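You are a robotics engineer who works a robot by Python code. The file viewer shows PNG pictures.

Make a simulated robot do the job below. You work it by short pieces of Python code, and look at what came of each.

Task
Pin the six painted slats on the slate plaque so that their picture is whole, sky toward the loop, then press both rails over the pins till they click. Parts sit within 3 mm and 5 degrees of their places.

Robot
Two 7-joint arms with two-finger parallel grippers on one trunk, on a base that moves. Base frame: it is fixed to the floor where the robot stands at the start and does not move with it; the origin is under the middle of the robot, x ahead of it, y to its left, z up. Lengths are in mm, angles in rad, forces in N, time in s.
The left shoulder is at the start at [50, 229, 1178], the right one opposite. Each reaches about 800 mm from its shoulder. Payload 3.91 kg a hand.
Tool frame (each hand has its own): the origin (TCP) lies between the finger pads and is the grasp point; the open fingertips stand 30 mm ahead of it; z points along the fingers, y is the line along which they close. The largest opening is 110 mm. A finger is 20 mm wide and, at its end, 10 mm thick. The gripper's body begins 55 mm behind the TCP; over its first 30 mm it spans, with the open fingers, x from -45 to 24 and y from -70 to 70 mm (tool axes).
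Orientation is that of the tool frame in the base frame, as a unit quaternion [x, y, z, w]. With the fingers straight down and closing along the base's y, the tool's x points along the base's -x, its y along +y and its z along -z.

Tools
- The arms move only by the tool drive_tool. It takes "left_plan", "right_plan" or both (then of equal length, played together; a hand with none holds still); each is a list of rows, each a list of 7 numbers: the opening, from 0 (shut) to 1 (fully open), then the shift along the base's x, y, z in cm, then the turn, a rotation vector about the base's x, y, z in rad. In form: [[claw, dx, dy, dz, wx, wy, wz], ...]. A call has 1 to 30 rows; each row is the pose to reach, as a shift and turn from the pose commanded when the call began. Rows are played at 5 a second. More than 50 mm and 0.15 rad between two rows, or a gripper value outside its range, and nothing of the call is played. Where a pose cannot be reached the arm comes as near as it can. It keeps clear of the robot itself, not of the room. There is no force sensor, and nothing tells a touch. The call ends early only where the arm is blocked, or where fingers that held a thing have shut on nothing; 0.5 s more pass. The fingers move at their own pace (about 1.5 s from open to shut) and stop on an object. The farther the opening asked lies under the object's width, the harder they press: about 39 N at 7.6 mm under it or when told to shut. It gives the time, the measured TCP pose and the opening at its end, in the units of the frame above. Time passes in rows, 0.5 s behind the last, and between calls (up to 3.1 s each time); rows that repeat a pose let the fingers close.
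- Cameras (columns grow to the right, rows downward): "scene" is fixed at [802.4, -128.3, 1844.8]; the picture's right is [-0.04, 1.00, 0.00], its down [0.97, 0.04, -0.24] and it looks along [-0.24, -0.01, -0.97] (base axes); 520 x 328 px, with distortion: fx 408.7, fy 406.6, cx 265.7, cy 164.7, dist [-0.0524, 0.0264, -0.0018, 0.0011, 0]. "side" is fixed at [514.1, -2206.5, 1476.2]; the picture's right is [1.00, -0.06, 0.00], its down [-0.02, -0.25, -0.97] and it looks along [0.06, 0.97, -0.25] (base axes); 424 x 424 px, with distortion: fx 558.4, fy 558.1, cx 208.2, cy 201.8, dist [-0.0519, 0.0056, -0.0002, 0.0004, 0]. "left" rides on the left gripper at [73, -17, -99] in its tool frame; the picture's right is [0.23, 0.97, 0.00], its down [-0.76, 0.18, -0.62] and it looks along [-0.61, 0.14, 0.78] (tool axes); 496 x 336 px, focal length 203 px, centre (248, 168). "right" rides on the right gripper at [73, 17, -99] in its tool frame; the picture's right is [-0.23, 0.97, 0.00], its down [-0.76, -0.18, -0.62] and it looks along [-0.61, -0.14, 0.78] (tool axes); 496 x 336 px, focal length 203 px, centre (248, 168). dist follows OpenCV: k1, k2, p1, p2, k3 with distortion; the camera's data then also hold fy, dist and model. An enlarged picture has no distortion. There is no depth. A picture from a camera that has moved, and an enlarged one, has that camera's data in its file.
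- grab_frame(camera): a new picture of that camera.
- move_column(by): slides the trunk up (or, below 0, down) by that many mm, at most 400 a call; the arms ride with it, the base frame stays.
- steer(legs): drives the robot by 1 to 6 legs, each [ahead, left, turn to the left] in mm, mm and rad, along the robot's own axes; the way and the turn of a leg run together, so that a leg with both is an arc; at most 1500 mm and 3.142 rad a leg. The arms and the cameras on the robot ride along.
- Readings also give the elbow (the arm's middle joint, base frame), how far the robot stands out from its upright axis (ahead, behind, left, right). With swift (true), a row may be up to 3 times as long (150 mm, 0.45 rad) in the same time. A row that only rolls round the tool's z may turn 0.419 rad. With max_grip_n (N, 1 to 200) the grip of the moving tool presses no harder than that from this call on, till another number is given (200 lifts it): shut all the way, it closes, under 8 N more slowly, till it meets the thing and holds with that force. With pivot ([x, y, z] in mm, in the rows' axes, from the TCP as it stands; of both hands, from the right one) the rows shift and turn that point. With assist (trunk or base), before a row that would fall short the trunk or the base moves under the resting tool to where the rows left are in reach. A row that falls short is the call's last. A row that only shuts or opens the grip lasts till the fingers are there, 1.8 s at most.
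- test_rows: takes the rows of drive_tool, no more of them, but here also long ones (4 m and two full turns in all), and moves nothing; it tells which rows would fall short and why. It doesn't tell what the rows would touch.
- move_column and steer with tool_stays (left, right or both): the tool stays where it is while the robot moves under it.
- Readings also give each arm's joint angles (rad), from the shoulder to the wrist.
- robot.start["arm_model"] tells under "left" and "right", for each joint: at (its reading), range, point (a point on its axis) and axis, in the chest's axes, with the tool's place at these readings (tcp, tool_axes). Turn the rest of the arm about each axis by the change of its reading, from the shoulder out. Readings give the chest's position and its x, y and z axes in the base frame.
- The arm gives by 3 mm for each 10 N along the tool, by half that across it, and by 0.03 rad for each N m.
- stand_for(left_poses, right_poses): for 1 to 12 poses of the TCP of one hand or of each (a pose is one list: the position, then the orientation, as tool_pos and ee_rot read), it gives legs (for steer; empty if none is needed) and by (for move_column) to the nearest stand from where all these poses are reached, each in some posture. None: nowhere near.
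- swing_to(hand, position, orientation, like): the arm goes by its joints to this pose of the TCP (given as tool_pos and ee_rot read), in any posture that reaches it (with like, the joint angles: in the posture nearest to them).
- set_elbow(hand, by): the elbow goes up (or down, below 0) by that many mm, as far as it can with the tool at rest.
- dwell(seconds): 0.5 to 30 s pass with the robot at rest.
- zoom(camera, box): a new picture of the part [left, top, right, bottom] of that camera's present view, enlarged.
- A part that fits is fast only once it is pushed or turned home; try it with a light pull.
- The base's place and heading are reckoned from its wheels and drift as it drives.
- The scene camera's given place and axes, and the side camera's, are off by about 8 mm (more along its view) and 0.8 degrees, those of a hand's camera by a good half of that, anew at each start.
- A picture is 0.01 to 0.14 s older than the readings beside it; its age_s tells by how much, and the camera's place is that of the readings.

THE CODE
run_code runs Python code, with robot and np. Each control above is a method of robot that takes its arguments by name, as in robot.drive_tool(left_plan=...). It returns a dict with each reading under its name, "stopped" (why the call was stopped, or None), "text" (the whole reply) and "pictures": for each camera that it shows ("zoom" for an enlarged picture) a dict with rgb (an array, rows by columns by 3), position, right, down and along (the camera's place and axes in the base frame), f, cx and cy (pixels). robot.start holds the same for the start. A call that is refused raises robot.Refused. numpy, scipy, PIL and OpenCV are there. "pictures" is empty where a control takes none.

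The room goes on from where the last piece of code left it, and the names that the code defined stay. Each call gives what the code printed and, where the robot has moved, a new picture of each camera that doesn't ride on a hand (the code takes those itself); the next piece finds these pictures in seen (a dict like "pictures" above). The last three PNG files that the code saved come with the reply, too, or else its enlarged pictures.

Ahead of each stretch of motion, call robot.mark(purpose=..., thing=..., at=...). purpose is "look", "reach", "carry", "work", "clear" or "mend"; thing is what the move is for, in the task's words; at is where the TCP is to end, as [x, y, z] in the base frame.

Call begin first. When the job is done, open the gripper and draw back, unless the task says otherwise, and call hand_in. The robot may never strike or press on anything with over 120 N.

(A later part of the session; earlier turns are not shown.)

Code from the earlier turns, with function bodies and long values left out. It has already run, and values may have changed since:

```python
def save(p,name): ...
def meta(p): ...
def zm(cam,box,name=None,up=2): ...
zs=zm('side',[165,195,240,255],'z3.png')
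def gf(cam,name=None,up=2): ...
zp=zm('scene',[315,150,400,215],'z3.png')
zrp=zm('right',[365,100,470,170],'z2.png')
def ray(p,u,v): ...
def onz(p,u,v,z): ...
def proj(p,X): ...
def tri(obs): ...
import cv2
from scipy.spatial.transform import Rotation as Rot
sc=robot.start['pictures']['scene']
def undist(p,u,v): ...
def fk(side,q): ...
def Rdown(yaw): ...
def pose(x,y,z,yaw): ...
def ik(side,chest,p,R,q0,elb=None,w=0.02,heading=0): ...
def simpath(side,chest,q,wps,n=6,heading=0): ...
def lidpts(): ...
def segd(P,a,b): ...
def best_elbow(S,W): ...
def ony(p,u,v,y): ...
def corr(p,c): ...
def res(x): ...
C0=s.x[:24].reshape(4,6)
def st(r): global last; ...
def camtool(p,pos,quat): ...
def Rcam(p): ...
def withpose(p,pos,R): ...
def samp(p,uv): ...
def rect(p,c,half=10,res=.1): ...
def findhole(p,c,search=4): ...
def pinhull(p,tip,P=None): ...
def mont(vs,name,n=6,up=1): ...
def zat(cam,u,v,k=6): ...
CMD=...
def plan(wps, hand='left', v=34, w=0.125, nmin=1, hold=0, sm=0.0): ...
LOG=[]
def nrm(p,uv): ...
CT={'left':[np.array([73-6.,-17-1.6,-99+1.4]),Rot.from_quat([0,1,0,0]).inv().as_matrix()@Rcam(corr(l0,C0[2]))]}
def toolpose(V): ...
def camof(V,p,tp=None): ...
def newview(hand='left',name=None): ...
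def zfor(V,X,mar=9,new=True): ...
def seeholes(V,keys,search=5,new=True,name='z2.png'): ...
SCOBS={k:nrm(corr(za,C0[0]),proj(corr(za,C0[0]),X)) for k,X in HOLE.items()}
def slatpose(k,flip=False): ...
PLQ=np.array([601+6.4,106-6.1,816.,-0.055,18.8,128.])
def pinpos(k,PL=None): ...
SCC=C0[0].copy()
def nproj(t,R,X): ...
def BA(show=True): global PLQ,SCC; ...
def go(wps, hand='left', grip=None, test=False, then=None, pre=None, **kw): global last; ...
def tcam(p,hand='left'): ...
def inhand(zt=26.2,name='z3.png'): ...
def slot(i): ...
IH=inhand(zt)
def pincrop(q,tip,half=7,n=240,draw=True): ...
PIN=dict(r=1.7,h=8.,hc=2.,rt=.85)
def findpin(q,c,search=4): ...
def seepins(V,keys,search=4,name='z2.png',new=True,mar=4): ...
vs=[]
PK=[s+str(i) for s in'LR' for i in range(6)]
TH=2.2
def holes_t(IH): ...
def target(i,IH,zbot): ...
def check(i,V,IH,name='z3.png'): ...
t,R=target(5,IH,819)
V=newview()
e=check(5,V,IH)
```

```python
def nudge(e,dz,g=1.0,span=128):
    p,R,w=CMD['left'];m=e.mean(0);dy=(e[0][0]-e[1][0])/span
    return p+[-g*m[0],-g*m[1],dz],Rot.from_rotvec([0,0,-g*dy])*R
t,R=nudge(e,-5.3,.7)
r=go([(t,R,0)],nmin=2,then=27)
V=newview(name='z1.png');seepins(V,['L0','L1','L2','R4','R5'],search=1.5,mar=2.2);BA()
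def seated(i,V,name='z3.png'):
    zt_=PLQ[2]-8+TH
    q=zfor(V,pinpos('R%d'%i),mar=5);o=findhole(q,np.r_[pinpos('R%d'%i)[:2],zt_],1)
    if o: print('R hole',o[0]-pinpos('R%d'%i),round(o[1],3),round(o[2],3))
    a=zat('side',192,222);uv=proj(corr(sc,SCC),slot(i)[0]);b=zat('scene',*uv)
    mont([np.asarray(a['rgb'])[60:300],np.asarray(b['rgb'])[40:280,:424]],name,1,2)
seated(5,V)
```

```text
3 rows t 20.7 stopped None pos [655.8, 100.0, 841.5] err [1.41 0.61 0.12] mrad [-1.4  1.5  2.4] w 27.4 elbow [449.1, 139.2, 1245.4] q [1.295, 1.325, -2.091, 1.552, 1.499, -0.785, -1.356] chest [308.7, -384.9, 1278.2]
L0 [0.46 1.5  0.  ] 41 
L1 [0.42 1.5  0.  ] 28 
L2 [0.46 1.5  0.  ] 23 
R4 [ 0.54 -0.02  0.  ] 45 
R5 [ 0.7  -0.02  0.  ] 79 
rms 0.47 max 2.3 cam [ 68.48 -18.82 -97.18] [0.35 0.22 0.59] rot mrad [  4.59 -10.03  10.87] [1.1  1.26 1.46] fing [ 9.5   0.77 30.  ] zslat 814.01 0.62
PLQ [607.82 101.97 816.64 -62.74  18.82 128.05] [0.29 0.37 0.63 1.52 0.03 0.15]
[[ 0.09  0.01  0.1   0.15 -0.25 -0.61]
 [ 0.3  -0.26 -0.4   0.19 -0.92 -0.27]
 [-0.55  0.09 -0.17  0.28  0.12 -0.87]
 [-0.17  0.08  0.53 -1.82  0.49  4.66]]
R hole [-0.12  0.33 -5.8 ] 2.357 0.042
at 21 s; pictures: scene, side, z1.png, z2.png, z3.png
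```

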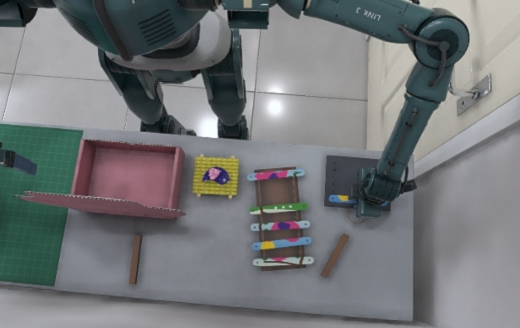

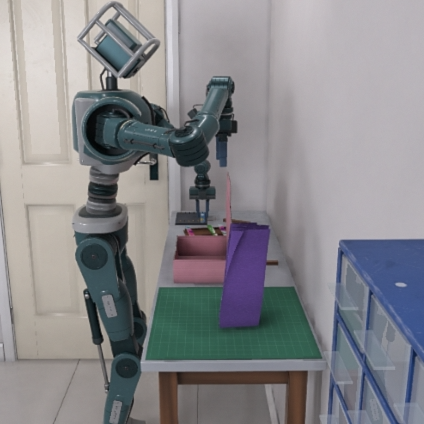

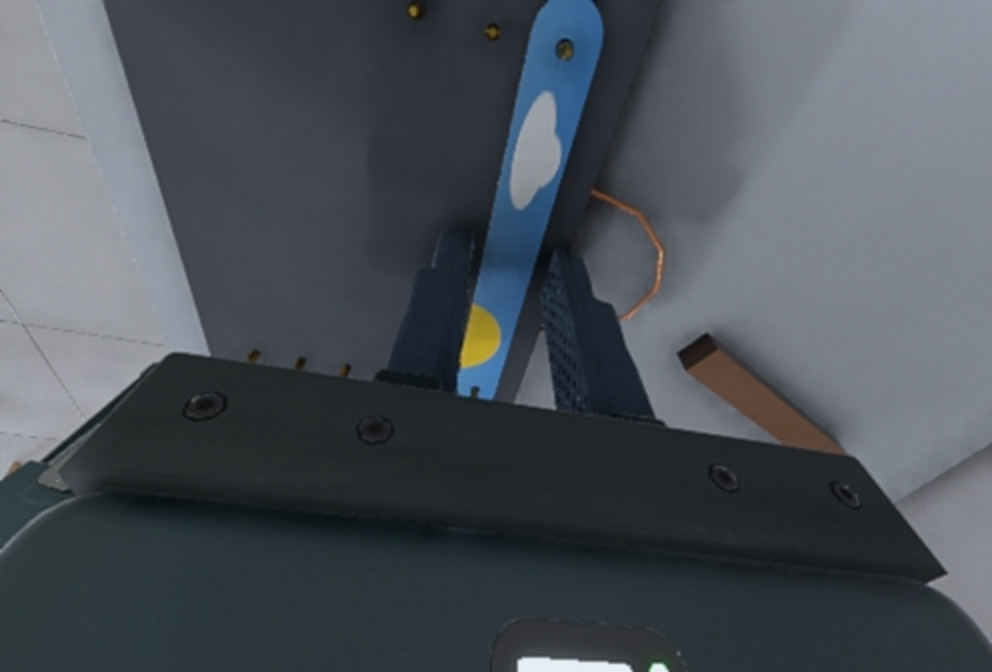

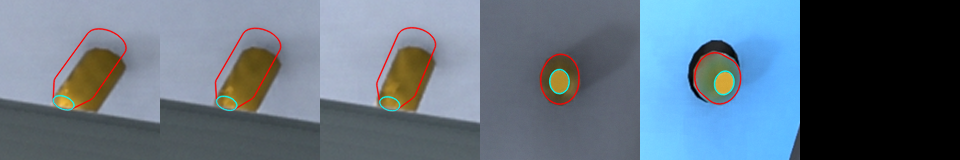

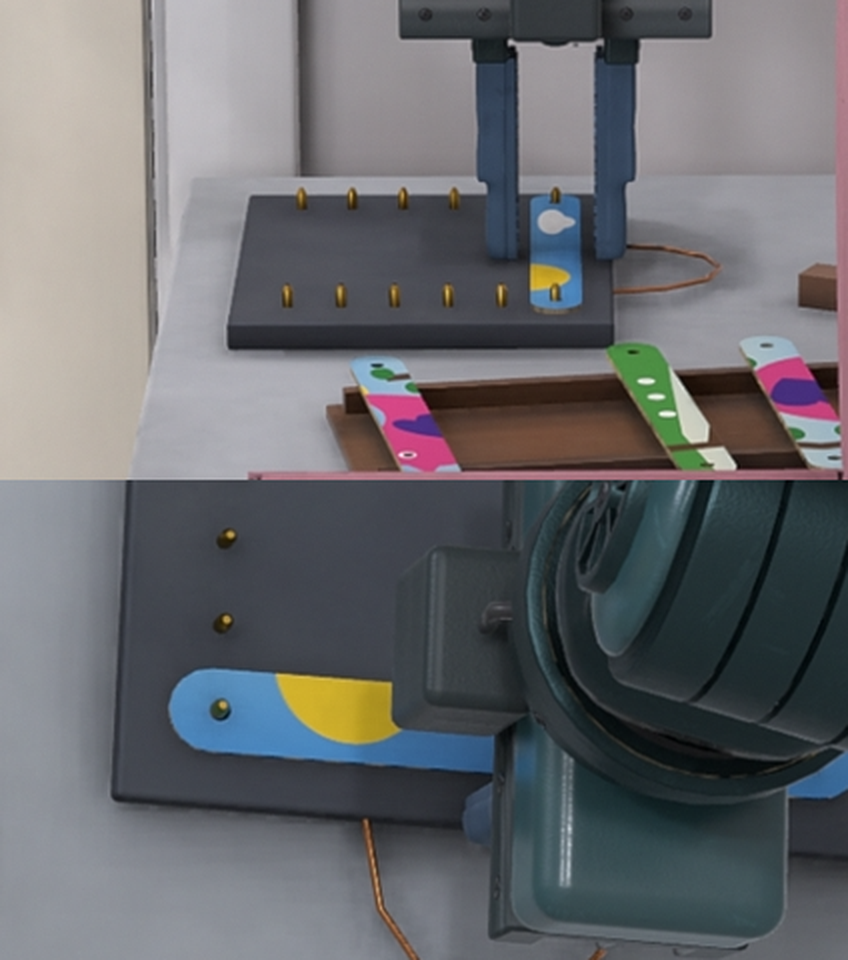

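```python
for k in('L0','L1','L2'): V['obs'].pop(k,None)
BA()
def fetch(k,thing,flip=False,zg=840.8):
    c,yw=slatpose(k,flip);p0=CMD['left'][0];y0=PLQ[3]-np.pi/2
    robot.mark(purpose='reach',thing=thing,at=[c[0],c[1],zg])
    m=(p0+c)/2
    wp=[(p0+[0,0,24],None,30),([m[0],m[1],892],Rdown((y0+yw)/2),34),([c[0],c[1],868],Rdown(yw),34),([c[0],c[1],850],Rdown(yw),34),([c[0],c[1],zg],Rdown(yw),34)]
    go(wp,test=True,sm=.6,v=30)
    return go(wp,sm=.6,v=30,then=0,grip=15)
r=fetch('E','slat with the lower half of the sun')
V=newview(name='z1.png');seeholes(V,['F1','D1','C0'],search=2)
IH=inhand(26.)
```

```text
rms 0.38 max 2.2 cam [ 68.45 -18.79 -97.18] [0.35 0.23 0.59] rot mrad [ 4.63 -9.79 11.14] [1.12 1.25 1.49] fing [ 9.5   0.76 30.  ] zslat 813.96 0.62
PLQ [607.92 101.95 817.04 -62.49  18.8  128.07] [0.3  0.37 0.64 1.52 0.03 0.15]
[[ 0.09  0.05  0.09  0.15 -0.2  -0.45]
 [ 0.4  -0.25 -0.05 -0.21 -0.79  0.61]
 [-0.46  0.09  0.18 -0.19  0.28  0.01]
 [-0.37 -0.   -0.19 -0.24  0.17  0.35]]
13 every row is in reach
14 rows t 24.7 stopped None pos [770.3, -95.5, 840.1] err [ 2.44 -0.23 -0.7 ] mrad [ 0.4 -5.6 -3.3] w 16.9 elbow [580.0, 57.0, 1208.3] q [1.295, 0.808, -1.988, 1.457, 1.417, -0.939, -0.695] chest [308.7, -384.9, 1278.1]
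F1 [ 0.74 -0.01  0.  ] 2.28 0.007 
C0 [1.45 1.05 0.  ] 2.26 0.031 
edge 1 y0 9.12 slope 1.7 mrad mad 0.007 51
edge -1 y0 -8.94 slope 0.4 mrad mad 0.011 51
hole [64.28  0.14 26.  ] r 2.30 mid y0 0.09 y64 0.15 slope 1.0 width0 18.06 width64 18.14
at 25 s; pictures: scene, side, z1.png, z2.png, z3.png
```

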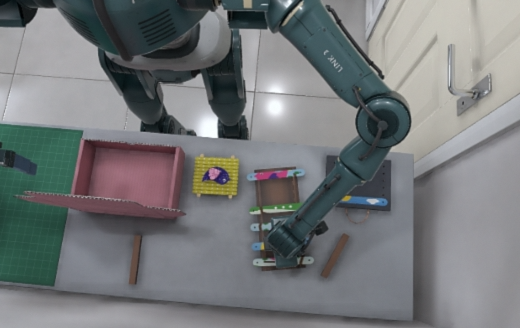

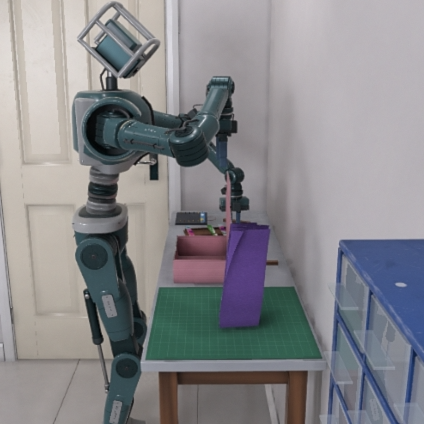

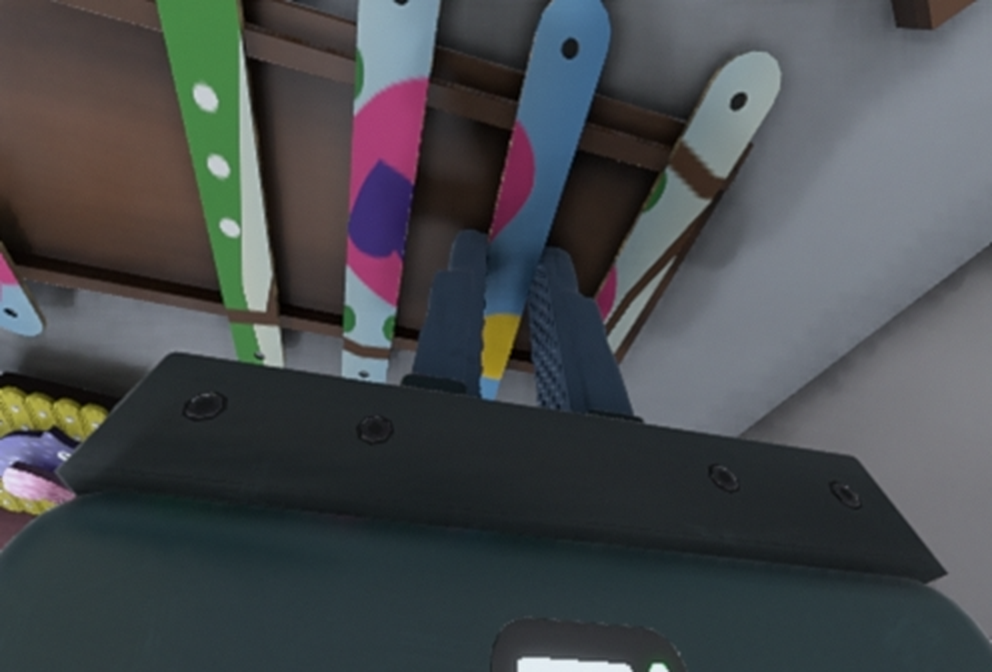

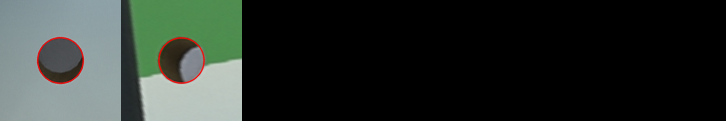

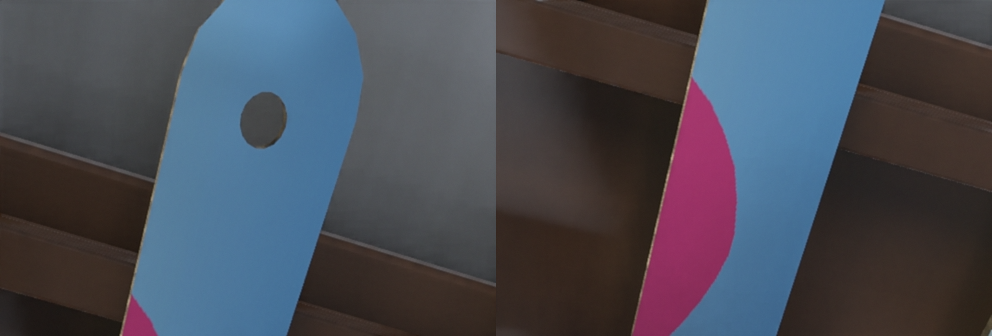

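```python
def inhand2(zt=25.5):
    IH=inhand(zt,None);k=18.0/(IH['wd'][0]+38*IH['wd'][1]);c=CT['left'][0]
    IH['h']=c+(IH['h']-c)*k;IH['zt']=IH['h'][2];print('hole in tool',IH['h']);return IH
def carry(i,thing,yfrom,zbot=820.3):
    t,R=target(i,IH,zbot);p0=CMD['left'][0];y1=PLQ[3]-np.pi/2;m=(p0+t)/2
    robot.mark(purpose='carry',thing=thing,at=[t[0],t[1],842.5])
    wp=[(p0+[0,0,22],None,0),([m[0],m[1],888],Rdown((yfrom+y1)/2),0),(t+[0,0,22],R,0),(t+[0,0,6],R,0),(t,R,0)]
    go(wp,test=True,sm=.7,v=30)
    return go(wp,sm=.7,v=30)
IH=inhand2()
r=carry(4,'slat with the lower half of the sun',slatpose('E')[1])
V=newview();seepins(V,['L0','L1','L2','R3','R5'],search=2.5,mar=2.2);BA();IH=inhand2();e=check(4,V,IH)
```

```text
edge 1 y0 9.01 slope 1.5 mrad mad 0.006 51
edge -1 y0 -8.98 slope 0.4 mrad mad 0.016 51
hole [64.29  0.06 25.5 ] r 2.29 mid y0 0.01 y64 0.07 slope 0.9 width0 17.99 width64 18.07
hole in tool [64.3   0.02 25.25]
14 every row is in reach
14 rows t 27.7 stopped None pos [636.0, 99.6, 847.7] err [-0.09 -0.31 -0.05] mrad [0.  0.  2.2] w 17.1 elbow [428.9, 144.5, 1248.0] q [1.276, 1.395, -2.061, 1.627, 1.445, -0.799, -1.328] chest [308.7, -384.9, 1277.4]
L0 [ 0.14 -0.14  0.  ] 47 
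L1 [ 0.14 -0.14  0.  ] 58 
L2 [ 0.14 -0.14  0.  ] 74 
R3 [ 0.14 -0.1   0.  ] 45 
R5 [ 0.14 -0.1   0.  ] 79 
rms 0.39 max 2.1 cam [ 68.54 -18.78 -97.28] [0.34 0.22 0.58] rot mrad [  5.   -10.08  10.91] [1.07 1.2  1.35] fing [ 9.5  0.8 30. ] zslat 813.70 0.61
PLQ [607.99 101.99 817.07 -62.18  18.81 128.17] [0.26 0.36 0.61 1.38 0.03 0.14]
[[-0.35  0.13  0.17 -0.17  0.13  0.11]
 [-0.27  0.04 -0.18 -0.21  0.13  0.26]
 [-0.79 -0.    0.45 -0.77  1.15  0.09]
 [-0.04  0.14 -0.02  0.2  -0.09 -0.04]]
edge 1 y0 8.98 slope 1.2 mrad mad 0.006 51
edge -1 y0 -9.01 slope 0.6 mrad mad 0.012 51
hole [64.35  0.04 25.5 ] r 2.27 mid y0 -0.01 y64 0.04 slope 0.9 width0 18.00 width64 18.03
hole in tool [64.35  0.02 25.37]
hole top - pin tip: L [0.55 0.41 4.5 ] R [0.16 0.43 4.49] fit-cmd [ 0.44  0.48 -0.82] [-0.09 -0.28  3.35]
scene L [0.69 0.33 4.5 ] 2.17 0.038
at 28 s; pictures: scene, side, z2.png, z3.png
```

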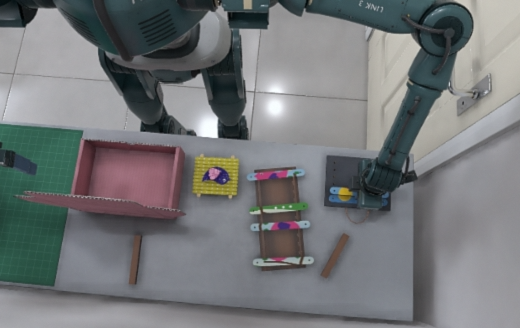

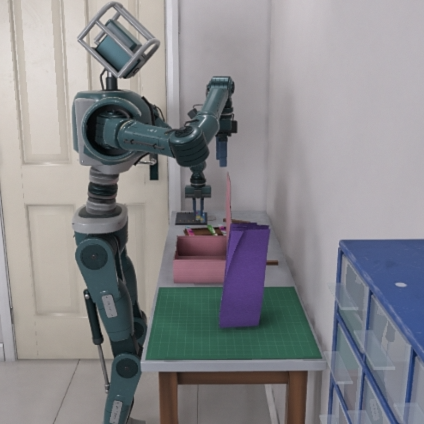

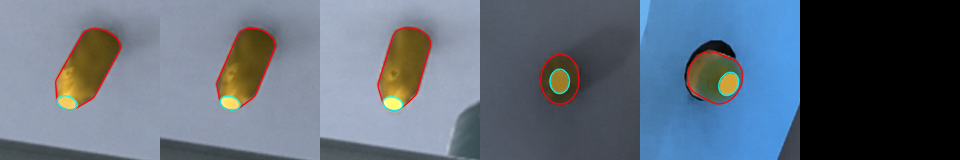

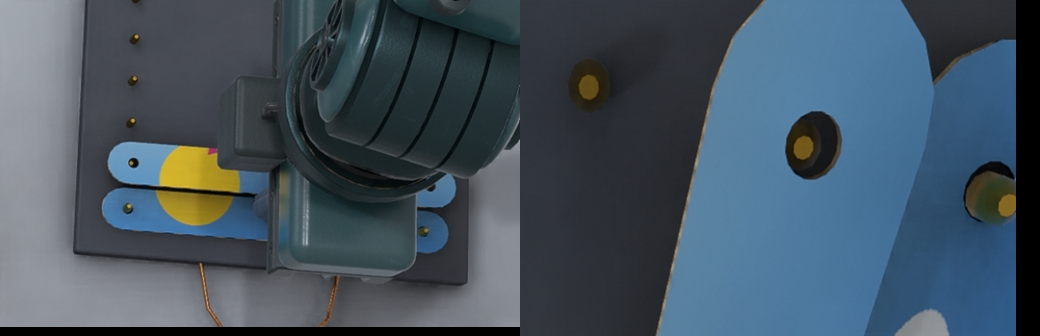

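```python
def setdown(i,e,z=842.4):
    t,R=nudge(e,z-CMD['left'][0][2],1.0)
    r=go([(t+[0,0,2.5],R,0),(t,R,0)],nmin=2,then=27)
    V=newview(name='z1.png');seepins(V,['R%d'%j for j in(i-1,i,i+1) if 0<=j<=5],search=2,mar=2.2,name=None);BA(False)
    seated(i,V);return V
V=setdown(4,e)
```

```text
3 rows t 28.8 stopped None pos [637.3, 100.0, 842.3] err [ 1.57  0.51 -0.1 ] mrad [ 0.   0.  -1.9] w 27.2 elbow [433.1, 143.2, 1249.3] q [1.335, 1.375, -2.145, 1.618, 1.457, -0.771, -1.33] chest [307.7, -385.2, 1277.1]
R3 [0.08 0.52 0.  ] 43 
R4 [0.12 0.52 0.  ] 66 
R5 [0.12 0.52 0.  ] 76 
R hole [ 0.21 -0.15 -5.8 ] 2.305 0.033
at 29 s; pictures: scene, side, z1.png, z3.png
```

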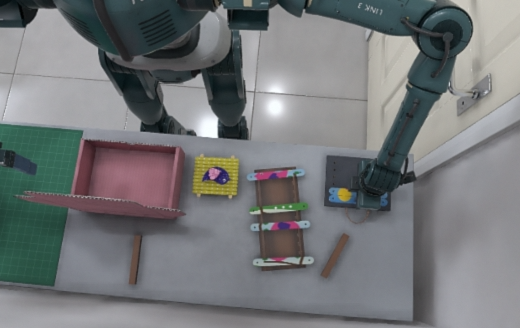

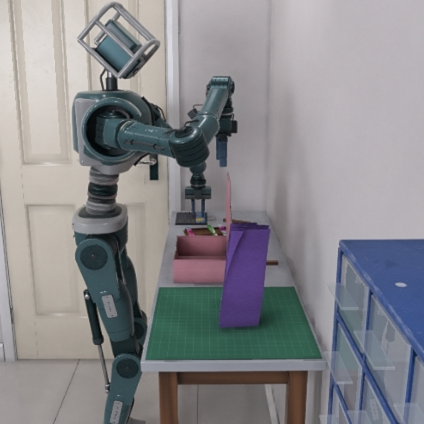

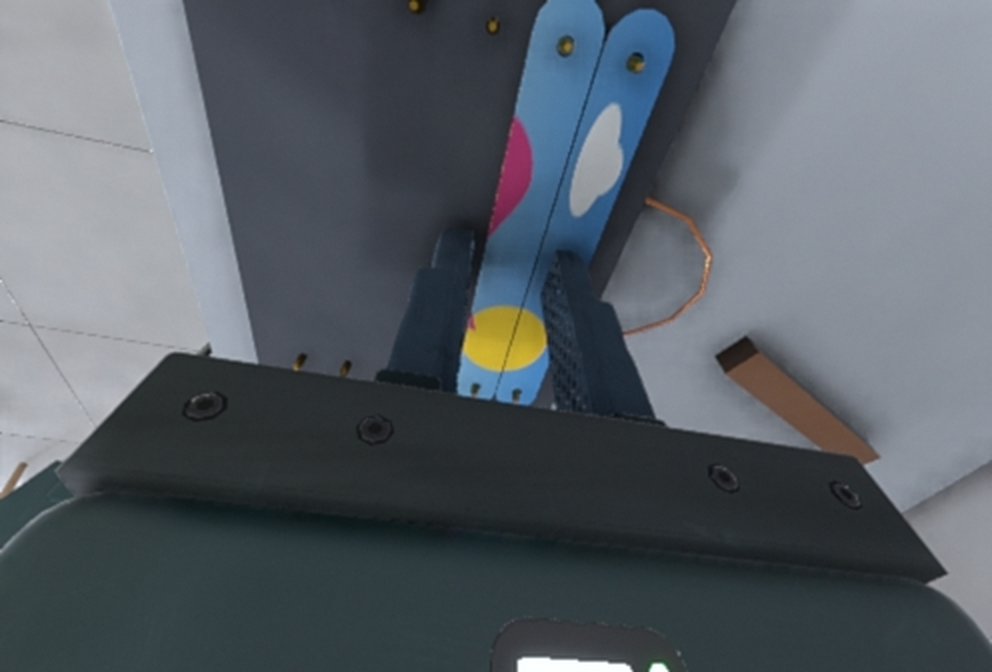

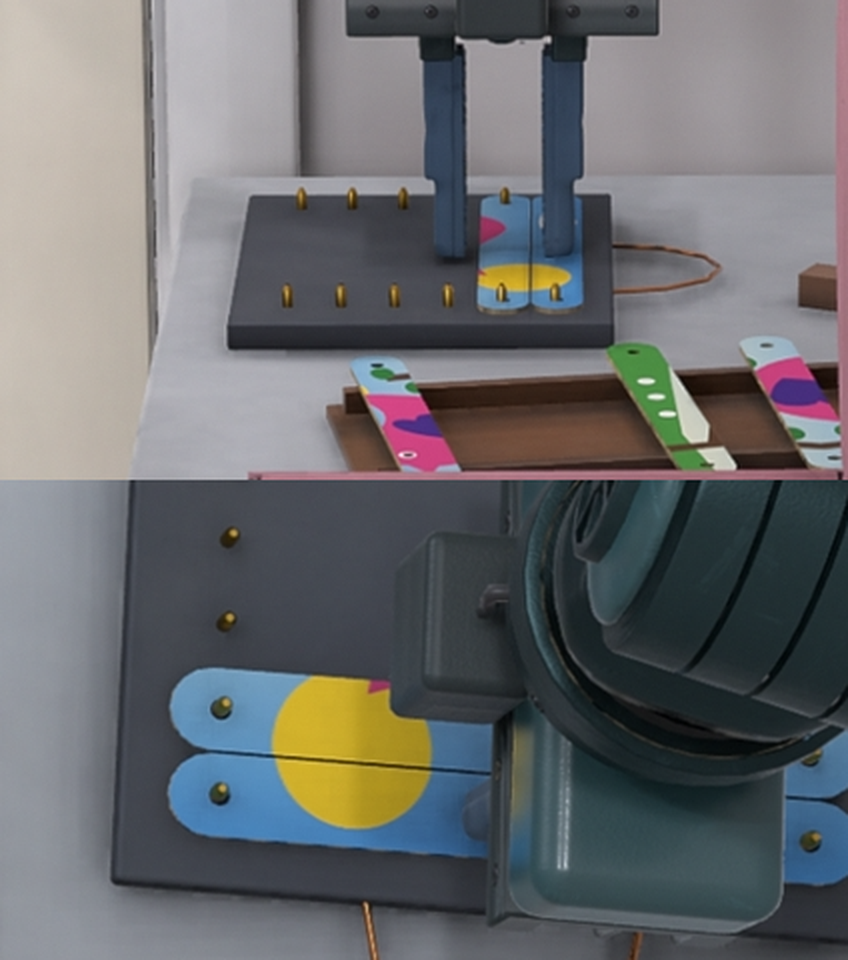

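```python
def plaque_moved(keys=('L0','L1','L2')):
    q=corr(zm('scene',[315,150,400,215]),SCC);o=[]
    for k in keys:
        c,s=findpin(q,pinpos(k),2.5);o.append((nrm(q,proj(q,c))-SCOBS[k])[::-1]*1050)
    print('plaque shift',np.array(o).round(2).tolist())
plaque_moved(('L1','L2','L3','L4'))
def reachflip(k,thing,test=False):
    c,yw=slatpose(k,True);p0=CMD['left'][0];y0=PLQ[3]-np.pi/2;m=(p0+c)/2
    wp=[(p0+[0,0,20],None,30),([m[0],m[1],895],Rdown((y0+yw)/2),34),([c[0],c[1],868],Rdown(yw),34)]
    if test: return go(wp,test=True,sm=.0,v=24,w=.14)
    robot.mark(purpose='reach',thing=thing,at=[c[0],c[1],840.8])
    return go(wp,sm=.0,v=24,w=.14)
reachflip('A','',True)
rows,_=plan([(CMD['left'][0]+[0,0,20],None,30),([614,-6,895],Rdown(0.03),34),([592,-112,868],Rdown(1.69),34)],v=24,w=.14);print(np.array(rows)[:,[0,1,2,3,6]])
```

```text
plaque shift [[0.01, -0.02], [-0.03, 0.0], [-0.03, 0.03], [0.01, -0.07]]
32 every row is in reach
[[  0.27   0.     0.     1.94   0.  ]
 [  0.28  -0.01  -0.07   2.43   0.01]
 [  0.28  -0.06  -0.3    2.86   0.05]
 [  0.29  -0.14  -0.68   3.25   0.11]
 [  0.29  -0.24  -1.18   3.59   0.19]
 [  0.29  -0.37  -1.79   3.9    0.28]
 [  0.3   -0.51  -2.49   4.17   0.39]
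 [  0.3   -0.67  -3.26   4.41   0.52]
 [  0.3   -0.84  -4.1    4.61   0.65]
 [  0.3   -1.02  -4.98   4.79   0.79]
 [  0.31  -1.21  -5.88   4.93   0.93]
 [  0.31  -1.4   -6.78   5.04   1.07]
 [  0.31  -1.58  -7.68   5.13   1.21]
 [  0.31  -1.76  -8.55   5.2    1.35]
 [  0.31  -1.93  -9.38   5.24   1.48]
 [  0.31  -2.09 -10.15   5.26   1.6 ]
 [  0.31  -2.23 -10.85   5.26   1.71]
 [  0.31  -2.38 -11.53   5.24   1.82]
 [  0.31  -2.52 -12.21   5.2    1.93]
 [  0.31  -2.66 -12.9    5.14   2.03]
 [  0.31  -2.8  -13.59   5.05   2.14]
 [  0.31  -2.94 -14.27   4.95   2.25]
 [  0.31  -3.09 -14.96   4.82   2.36]
 [  0.31  -3.23 -15.64   4.67   2.46]
 [  0.31  -3.37 -16.33   4.49   2.57]
 [  0.31  -3.51 -17.02   4.29   2.68]
 [  0.31  -3.66 -17.71   4.07   2.79]
 [  0.31  -3.8  -18.39   3.82   2.9 ]
 [  0.31  -3.94 -19.08   3.54   3.  ]
 [  0.31  -4.09 -19.77   3.24   3.11]
 [  0.31  -4.23 -20.46   2.91   3.22]
 [  0.31  -4.37 -21.15   2.56   3.33]]
at 29 s; pictures: scene, side, 142_zoom.png
```

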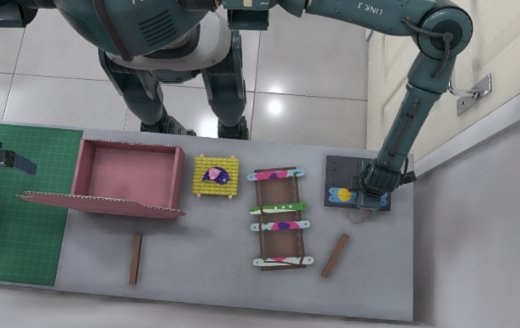

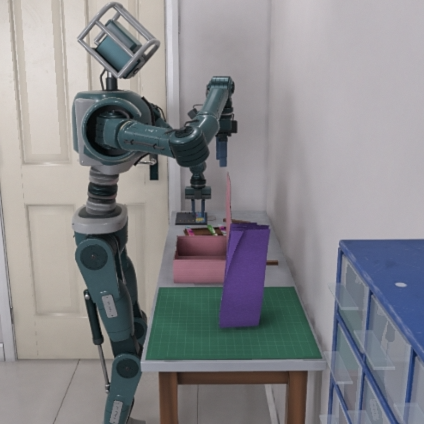

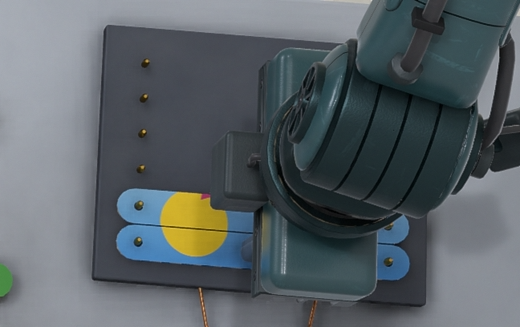

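```python
def play(Q,hand='left',grip=None,test=False):
    # Q: list of (pos, yaw turn from start, width)
    p0,R0,w0=CMD[hand]
    rows=[[float(w/110)]+[float(x) for x in (np.array(p)-p0)/10]+[0.,0.,float(a)] for p,a,w in Q]
    d=np.diff(np.vstack([np.zeros(7),rows]),axis=0);assert abs(d[:,6]).max()<.15 and np.linalg.norm(d[:,1:4],axis=1).max()<5 and len(rows)<=30,(abs(d[:,6]).max(),len(rows))
    tx=robot.test_rows(**{hand+'_plan':rows})['text'];print(tx)
    if test or not tx.startswith('every row'): return
    a={hand+'_plan':rows}
    if grip: a['max_grip_n']=grip
    r=robot.drive_tool(**a);end=[np.array(Q[-1][0],float),Rot.from_rotvec([0,0,Q[-1][1]])*R0,Q[-1][2]];CMD[hand]=end
    global last;last=r
    ep=np.array(r[hand+'_tool_pos'])-end[0];er=(Rot.from_quat(r[hand+'_ee_rot'])*end[1].inv()).as_rotvec()
    LOG.append((hand,list(end),{k:v for k,v in r.items() if k!='pictures'}))
    print(len(rows),'rows t',r['time_s'],'stopped',r['stopped'],'pos',r[hand+'_tool_pos'],'err',ep,'mrad',(er*1e3).round(1),'w',r[hand+'_width'],'elbow',r[hand+'_elbow'],'q',r[hand+'_joint angles'],'chest',r['chest position'])
    if r['stopped']: print(r['text']);raise RuntimeError('stopped')
    return r
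def yawof(R): return (R*Rot.from_quat([0,1,0,0]).inv()).as_rotvec()[2]
def arc(p1,turn,w,top=895,lift=22):
    p0=CMD['left'][0];a=p0+[0,0,lift];Q=[(p0+[0,0,7],0,min(w,29)),(a,0,min(w,32))]
    n=int(np.ceil(abs(turn)/.147+.7));wt=np.ones(n);wt[0]=wt[-1]=.65;S=np.cumsum(wt)/wt.sum()
    for s in S:
        u=s-.6*np.sin(2*np.pi*s)/(2*np.pi);p=a+(np.array(p1)-a)*u;p[2]+=(top-(a[2]+p1[2])/2)*np.sin(np.pi*s).clip(0)**.6
        Q.append((p,turn*s,w))
    return Q
c,yw=slatpose('A',True)
robot.mark(purpose='reach',thing="slat with the bird's head",at=[c[0],c[1],840.8])
r=play(arc([c[0],c[1],866],yw-yawof(CMD['left'][1]),34))
V=newview(name='z1.png');seeholes(V,['A0','A1','C1','D1'],search=3);seepins(V,['L0','L1'],search=3,name='z3.png')
```

```text
every row is in reach
26 rows t 34.5 stopped None pos [593.8, -112.3, 866.1] err [1.14 0.14 0.1 ] mrad [-4.5  4.  -1.7] w 33.9 elbow [480.8, 121.8, 1212.9] q [1.124, 1.168, -1.934, 2.15, 0.935, -1.059, 2.876] chest [308.9, -384.9, 1277.5]
A0 [0.55 1.33 0.  ] 2.3 0.005 
A1 [0.72 1.6  0.  ] 2.28 0.007 
C1 [0.85 1.35 0.  ] 2.31 0.022 
D1 [0.9  1.24 0.  ] 2.28 0.009 
L0 [-1.   0.6  0. ] 1 REJ
L1 [0.   1.24 0.  ] 1 REJ
at 34 s; pictures: scene, side, z1.png, z2.png, z3.png
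```

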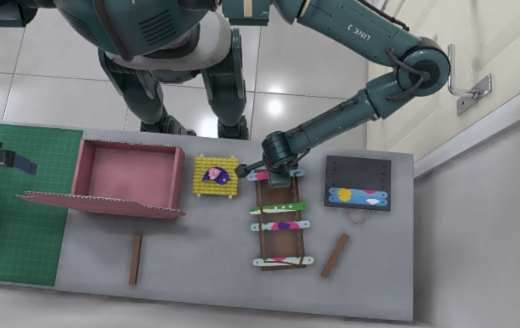

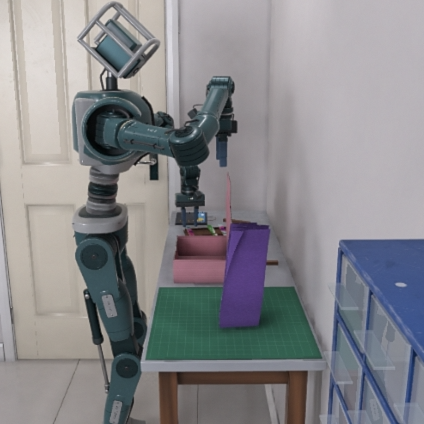

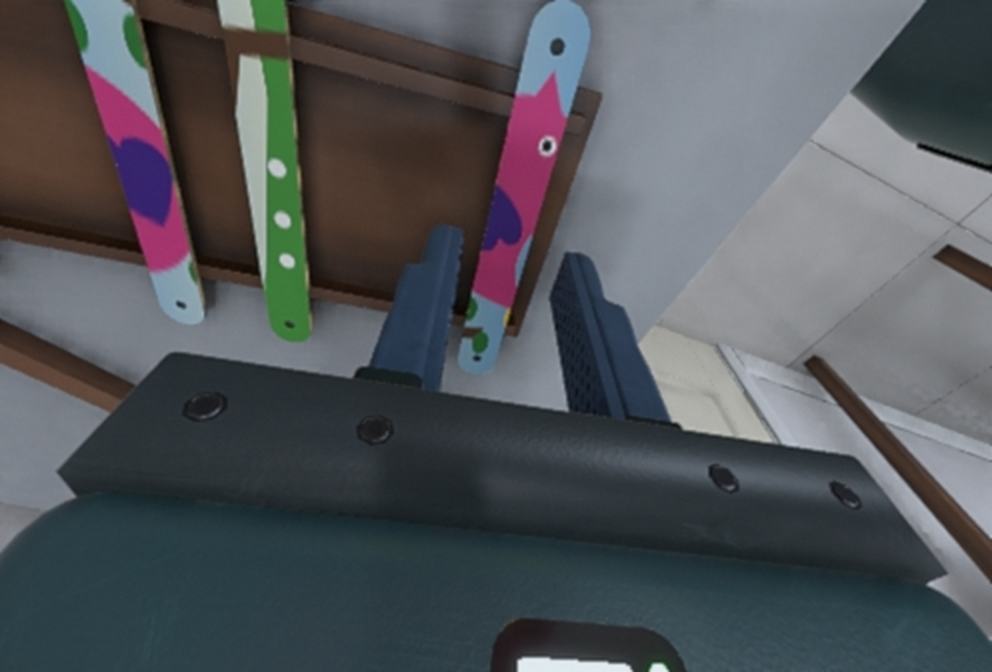

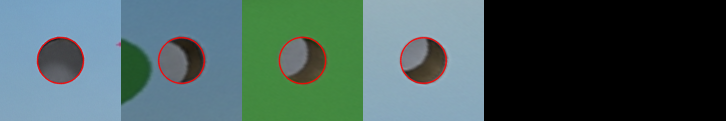

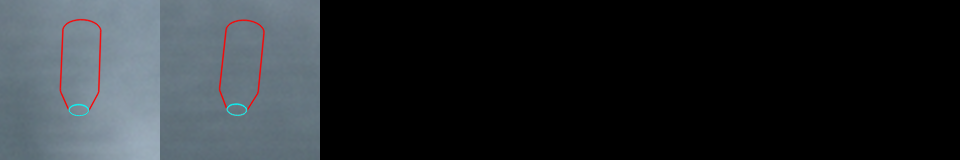

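```python
BA();c,yw=slatpose('A',True);print(c,V['fit'][0]-CMD['left'][0])
r=go([([c[0]-.8,c[1],840.9],Rdown(yw),34)],sm=.5,nmin=3,then=0,grip=15)
IH=inhand2();g=gf('left','z1.png')
```

```text
rms 0.42 max 2.0 cam [ 68.76 -18.7  -97.67] [0.29 0.2  0.51] rot mrad [ 5.3  -9.85 11.22] [0.97 1.16 1.29] fing [ 9.55  0.91 30.  ] zslat 814.15 0.52
PLQ [608.12 102.35 817.46 -62.62  18.81 128.15] [0.23 0.29 0.53 1.31 0.03 0.13]
[[-0.76  0.03  0.5  -0.69  1.1  -0.11]
 [ 0.04  0.24 -0.02  0.24 -0.16 -0.16]
 [-0.01 -0.41 -0.05 -0.24  0.01 -0.07]
 [-0.68 -0.7  -0.12 -0.7  -0.57  1.54]]
[ 592.71 -112.09  814.15] [ 0.37 -0.19 -0.69]
4 rows t 36.4 stopped None pos [592.3, -112.3, 840.2] err [ 0.39 -0.21 -0.7 ] mrad [-1.5  1.3 -1.3] w 17.3 elbow [489.4, 112.5, 1199.5] q [1.068, 1.127, -1.941, 2.084, 0.892, -1.011, 2.889] chest [308.9, -385.0, 1277.5]
edge 1 y0 8.99 slope 1.0 mrad mad 0.009 51
edge -1 y0 -9.12 slope 1.7 mrad mad 0.011 51
hole [63.8   0.03 25.5 ] r 2.28 mid y0 -0.06 y64 0.02 slope 1.4 width0 18.11 width64 18.07
hole in tool [63.82 -0.06 24.92]
at 36 s; pictures: scene, side, z1.png
```

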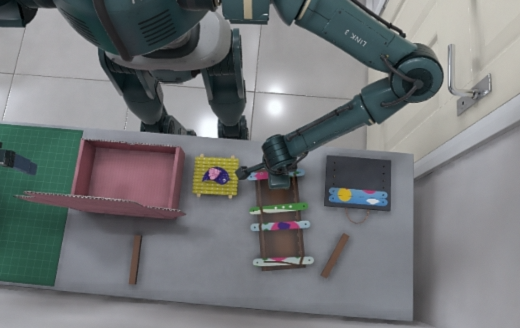

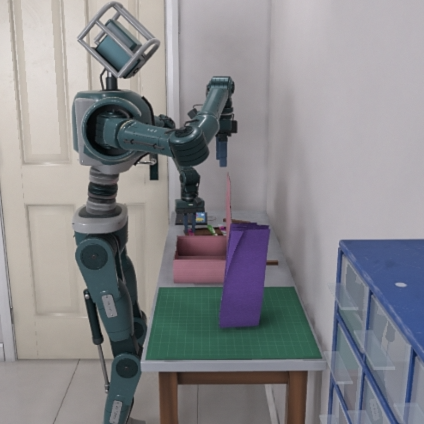

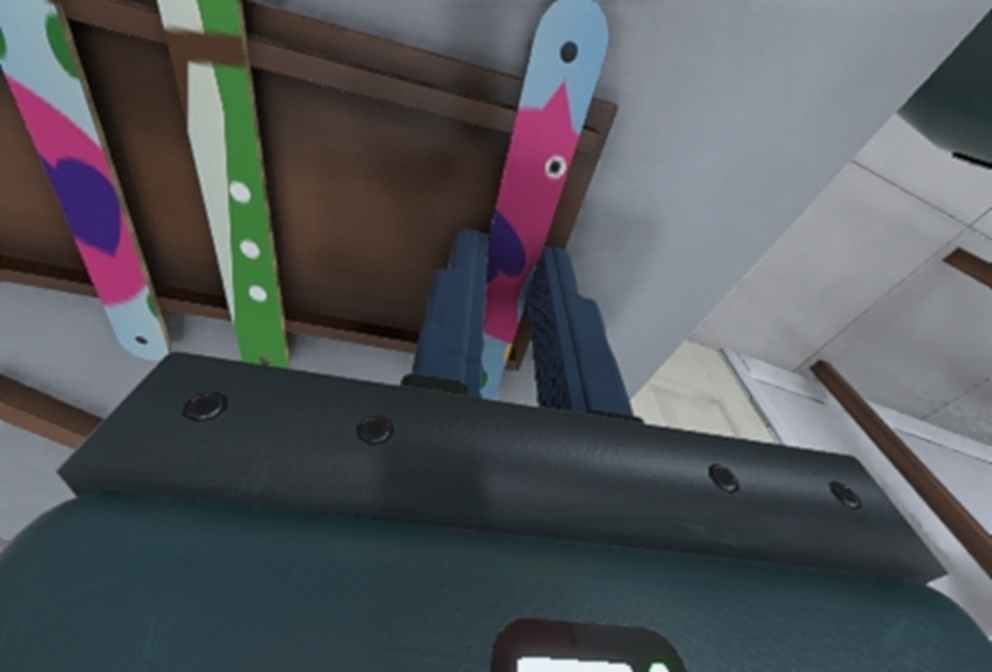

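```python
def carryflip(i,thing):
    t,R=target(i,IH,PLQ[2]+3.3)
    robot.mark(purpose='carry',thing=thing,at=[t[0],t[1],842.6])
    turn=yawof(R)-yawof(CMD['left'][1])
    Q=arc(t+[0,0,18],turn,0,top=888)+[(t+[0,0,6],turn,0),(t,turn,0)]
    return play(Q)
r=carryflip(3,"slat with the bird's head")
V=newview();seepins(V,['L0','L1','R2','R4','R5'],search=2.5,mar=2.2);BA(False);IH=inhand2();e=check(3,V,IH)
```

```text
every row is in reach
28 rows t 42.5 stopped None pos [618.6, 101.0, 847.9] err [ 0.92 -1.01  0.02] mrad [-1.6 -7.   1.8] w 17.3 elbow [418.1, 146.5, 1254.4] q [1.325, 1.436, -2.138, 1.674, 1.417, -0.768, -1.314] chest [309.9, -385.3, 1278.3]
L0 [ 0.74 -0.26  0.  ] 55 
L1 [ 0.74 -0.3   0.  ] 63 
R2 [ 0.74 -0.34  0.  ] 42 
R4 [ 0.74 -0.34  0.  ] 76 
R5 [ 0.78 -0.34  0.  ] 80 
edge 1 y0 8.99 slope 0.9 mrad mad 0.007 51
edge -1 y0 -8.94 slope -1.6 mrad mad 0.024 51
hole [63.78  0.03 25.5 ] r 2.27 mid y0 0.02 y64 0.00 slope -0.4 width0 17.92 width64 18.08
hole in tool [63.78  0.01 25.38]
hole top - pin tip: L [1.76 0.27 4.53] R [1.2  0.3  4.35] fit-cmd [ 1.26  0.32 -0.59] [-1.69 -5.63  2.38]
scene L [1.61 0.15 4.53] 2.15 0.06
at 42 s; pictures: scene, side, z2.png, z3.png
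```

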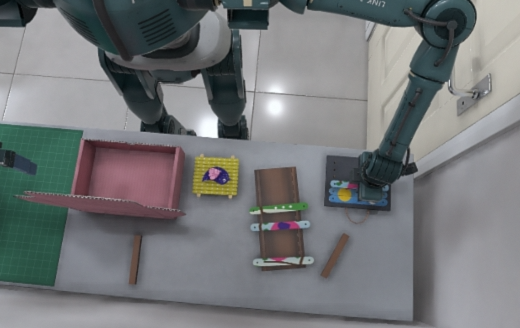

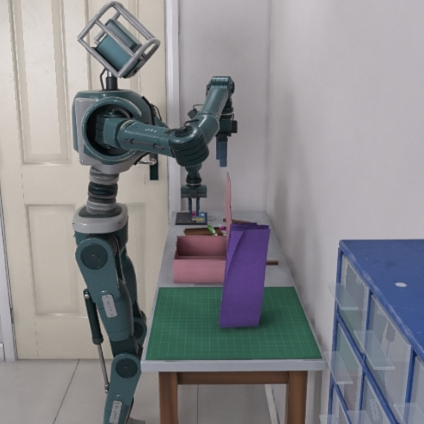

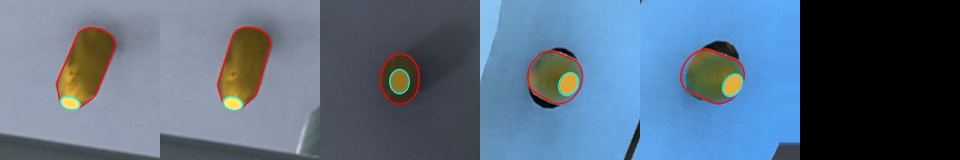

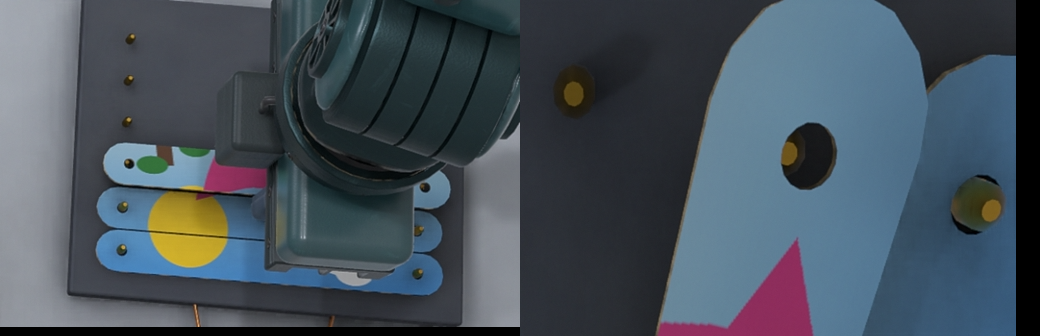

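```python
t,R=nudge(e,-1.8,1.0)
r=go([(t,R,0)],nmin=1)
V=newview();seepins(V,['R2','R4','R5'],search=2,mar=2.2,name=None);BA(False);e=check(3,V,IH)
```

```text
1 rows t 43.1 stopped None pos [615.8, 101.3, 845.8] err [-0.39 -0.43 -0.28] mrad [-1.5 -1.4 -3.7] w 17.3 elbow [416.8, 146.8, 1257.5] q [1.319, 1.436, -2.14, 1.677, 1.41, -0.761, -1.316] chest [309.9, -385.3, 1278.3]
R2 [-0.16 -0.24  0.  ] 45 
R4 [-0.24 -0.24  0.  ] 70 
R5 [-0.32 -0.24  0.  ] 71 
hole top - pin tip: L [-1.19 -0.75  2.71] R [-0.6  -0.79  2.56] fit-cmd [ 0.43 -0.49 -0.63] [-1.29 -1.72 -2.17]
scene L [-1.21 -0.78  2.71] 2.15 0.022
at 43 s; pictures: scene, side, z3.png
```

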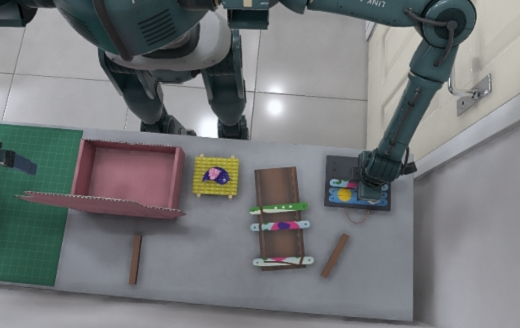

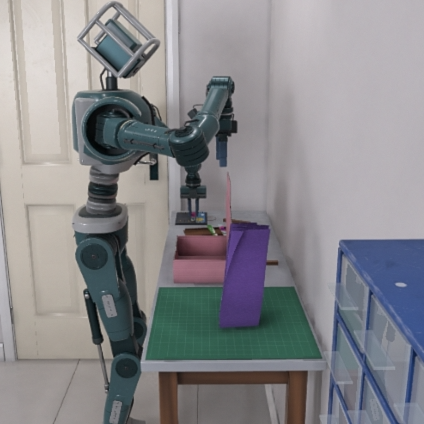

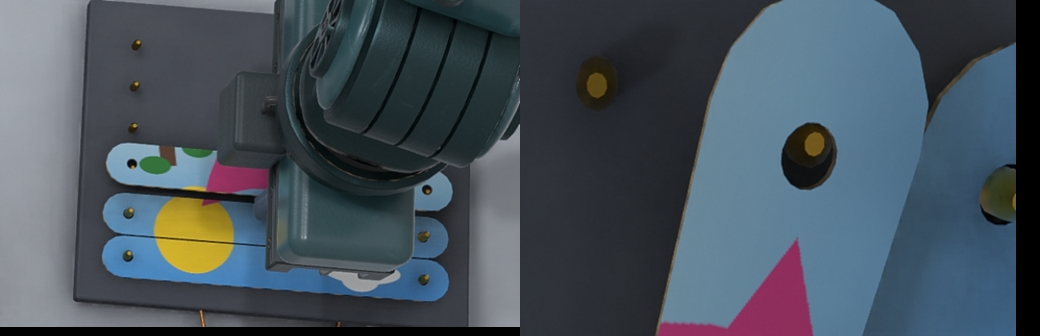

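```python
t,R=nudge(e,0,.55);R=Rot.from_rotvec([0,0,.001])*CMD['left'][1]
r=go([(t,R,0),([t[0],t[1],842.9],R,0)],nmin=3)
V=newview();seepins(V,['R2','R4','R5'],search=2,mar=2.2,name=None);BA(False);IH=inhand2();e=check(3,V,IH)
```

```text
3 rows t 44.2 stopped None pos [615.8, 101.7, 844.0] err [-0.89 -0.45  1.1 ] mrad [-1.6 -4.2 -1.9] w 17.3 elbow [417.6, 146.5, 1254.7] q [1.311, 1.429, -2.14, 1.667, 1.417, -0.75, -1.318] chest [310.0, -385.3, 1278.3]
R2 [-1.4 -0.4  0. ] 40 
R4 [-1.12 -0.36  0.  ] 70 
R5 [-1.   -0.36  0.  ] 73 
edge 1 y0 8.99 slope -0.5 mrad mad 0.009 51
edge -1 y0 -8.96 slope -2.2 mrad mad 0.023 51
hole [63.79 -0.04 25.5 ] r 2.26 mid y0 0.02 y64 -0.07 slope -1.4 width0 17.95 width64 18.05
hole in tool [63.79 -0.05 25.44]
hole top - pin tip: L [-0.62 -0.02 -0.02] R [-0.3  -0.04 -0.34] fit-cmd [ 0.2  -0.18 -0.1 ] [-2.77 -4.11 -1.52]
scene L [-0.5  -0.13 -0.02] 2.15 0.026
at 44 s; pictures: scene, side, z3.png
```

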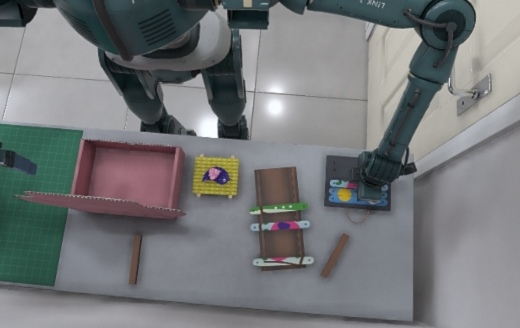

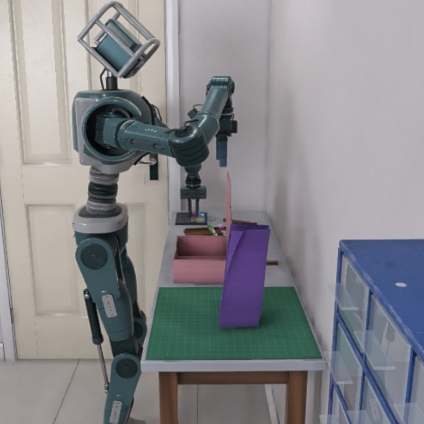

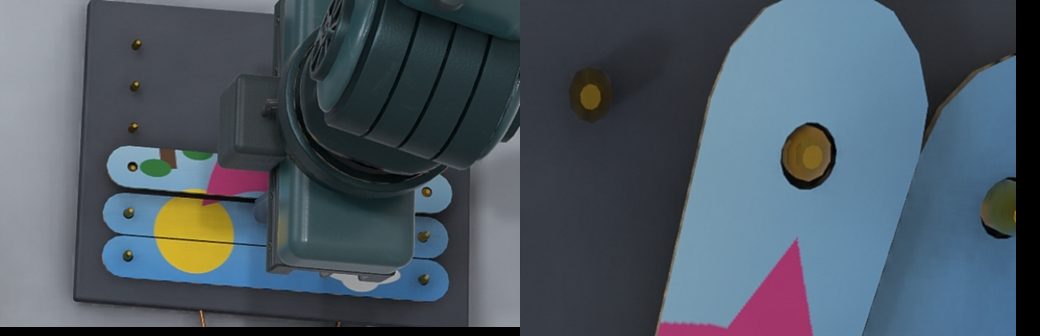

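```python
def release(i):
    r=go([(CMD['left'][0],None,27)])
    V=newview(name='z1.png');seepins(V,['R%d'%j for j in(i-1,i,i+1,i+2) if 0<=j<=5],search=2,mar=2.2,name=None);BA(False)
    seated(i,V);return V
V=release(3)
```

```text
1 rows t 44.9 stopped None pos [615.7, 101.8, 843.9] err [-0.99 -0.35  1.  ] mrad [-1.6 -4.2 -1.9] w 27.3 elbow [417.6, 146.5, 1254.7] q [1.311, 1.429, -2.14, 1.665, 1.417, -0.75, -1.318] chest [309.9, -385.3, 1278.3]
R2 [-1.24 -0.32  0.  ] 36 
R3 [-1.08 -0.32  0.  ] 53 
R4 [-1.   -0.32  0.  ] 74 
R5 [-0.92 -0.32  0.  ] 75 
R hole [-0.15 -0.13 -5.8 ] 2.322 0.027
at 45 s; pictures: scene, side, z1.png, z3.png
```

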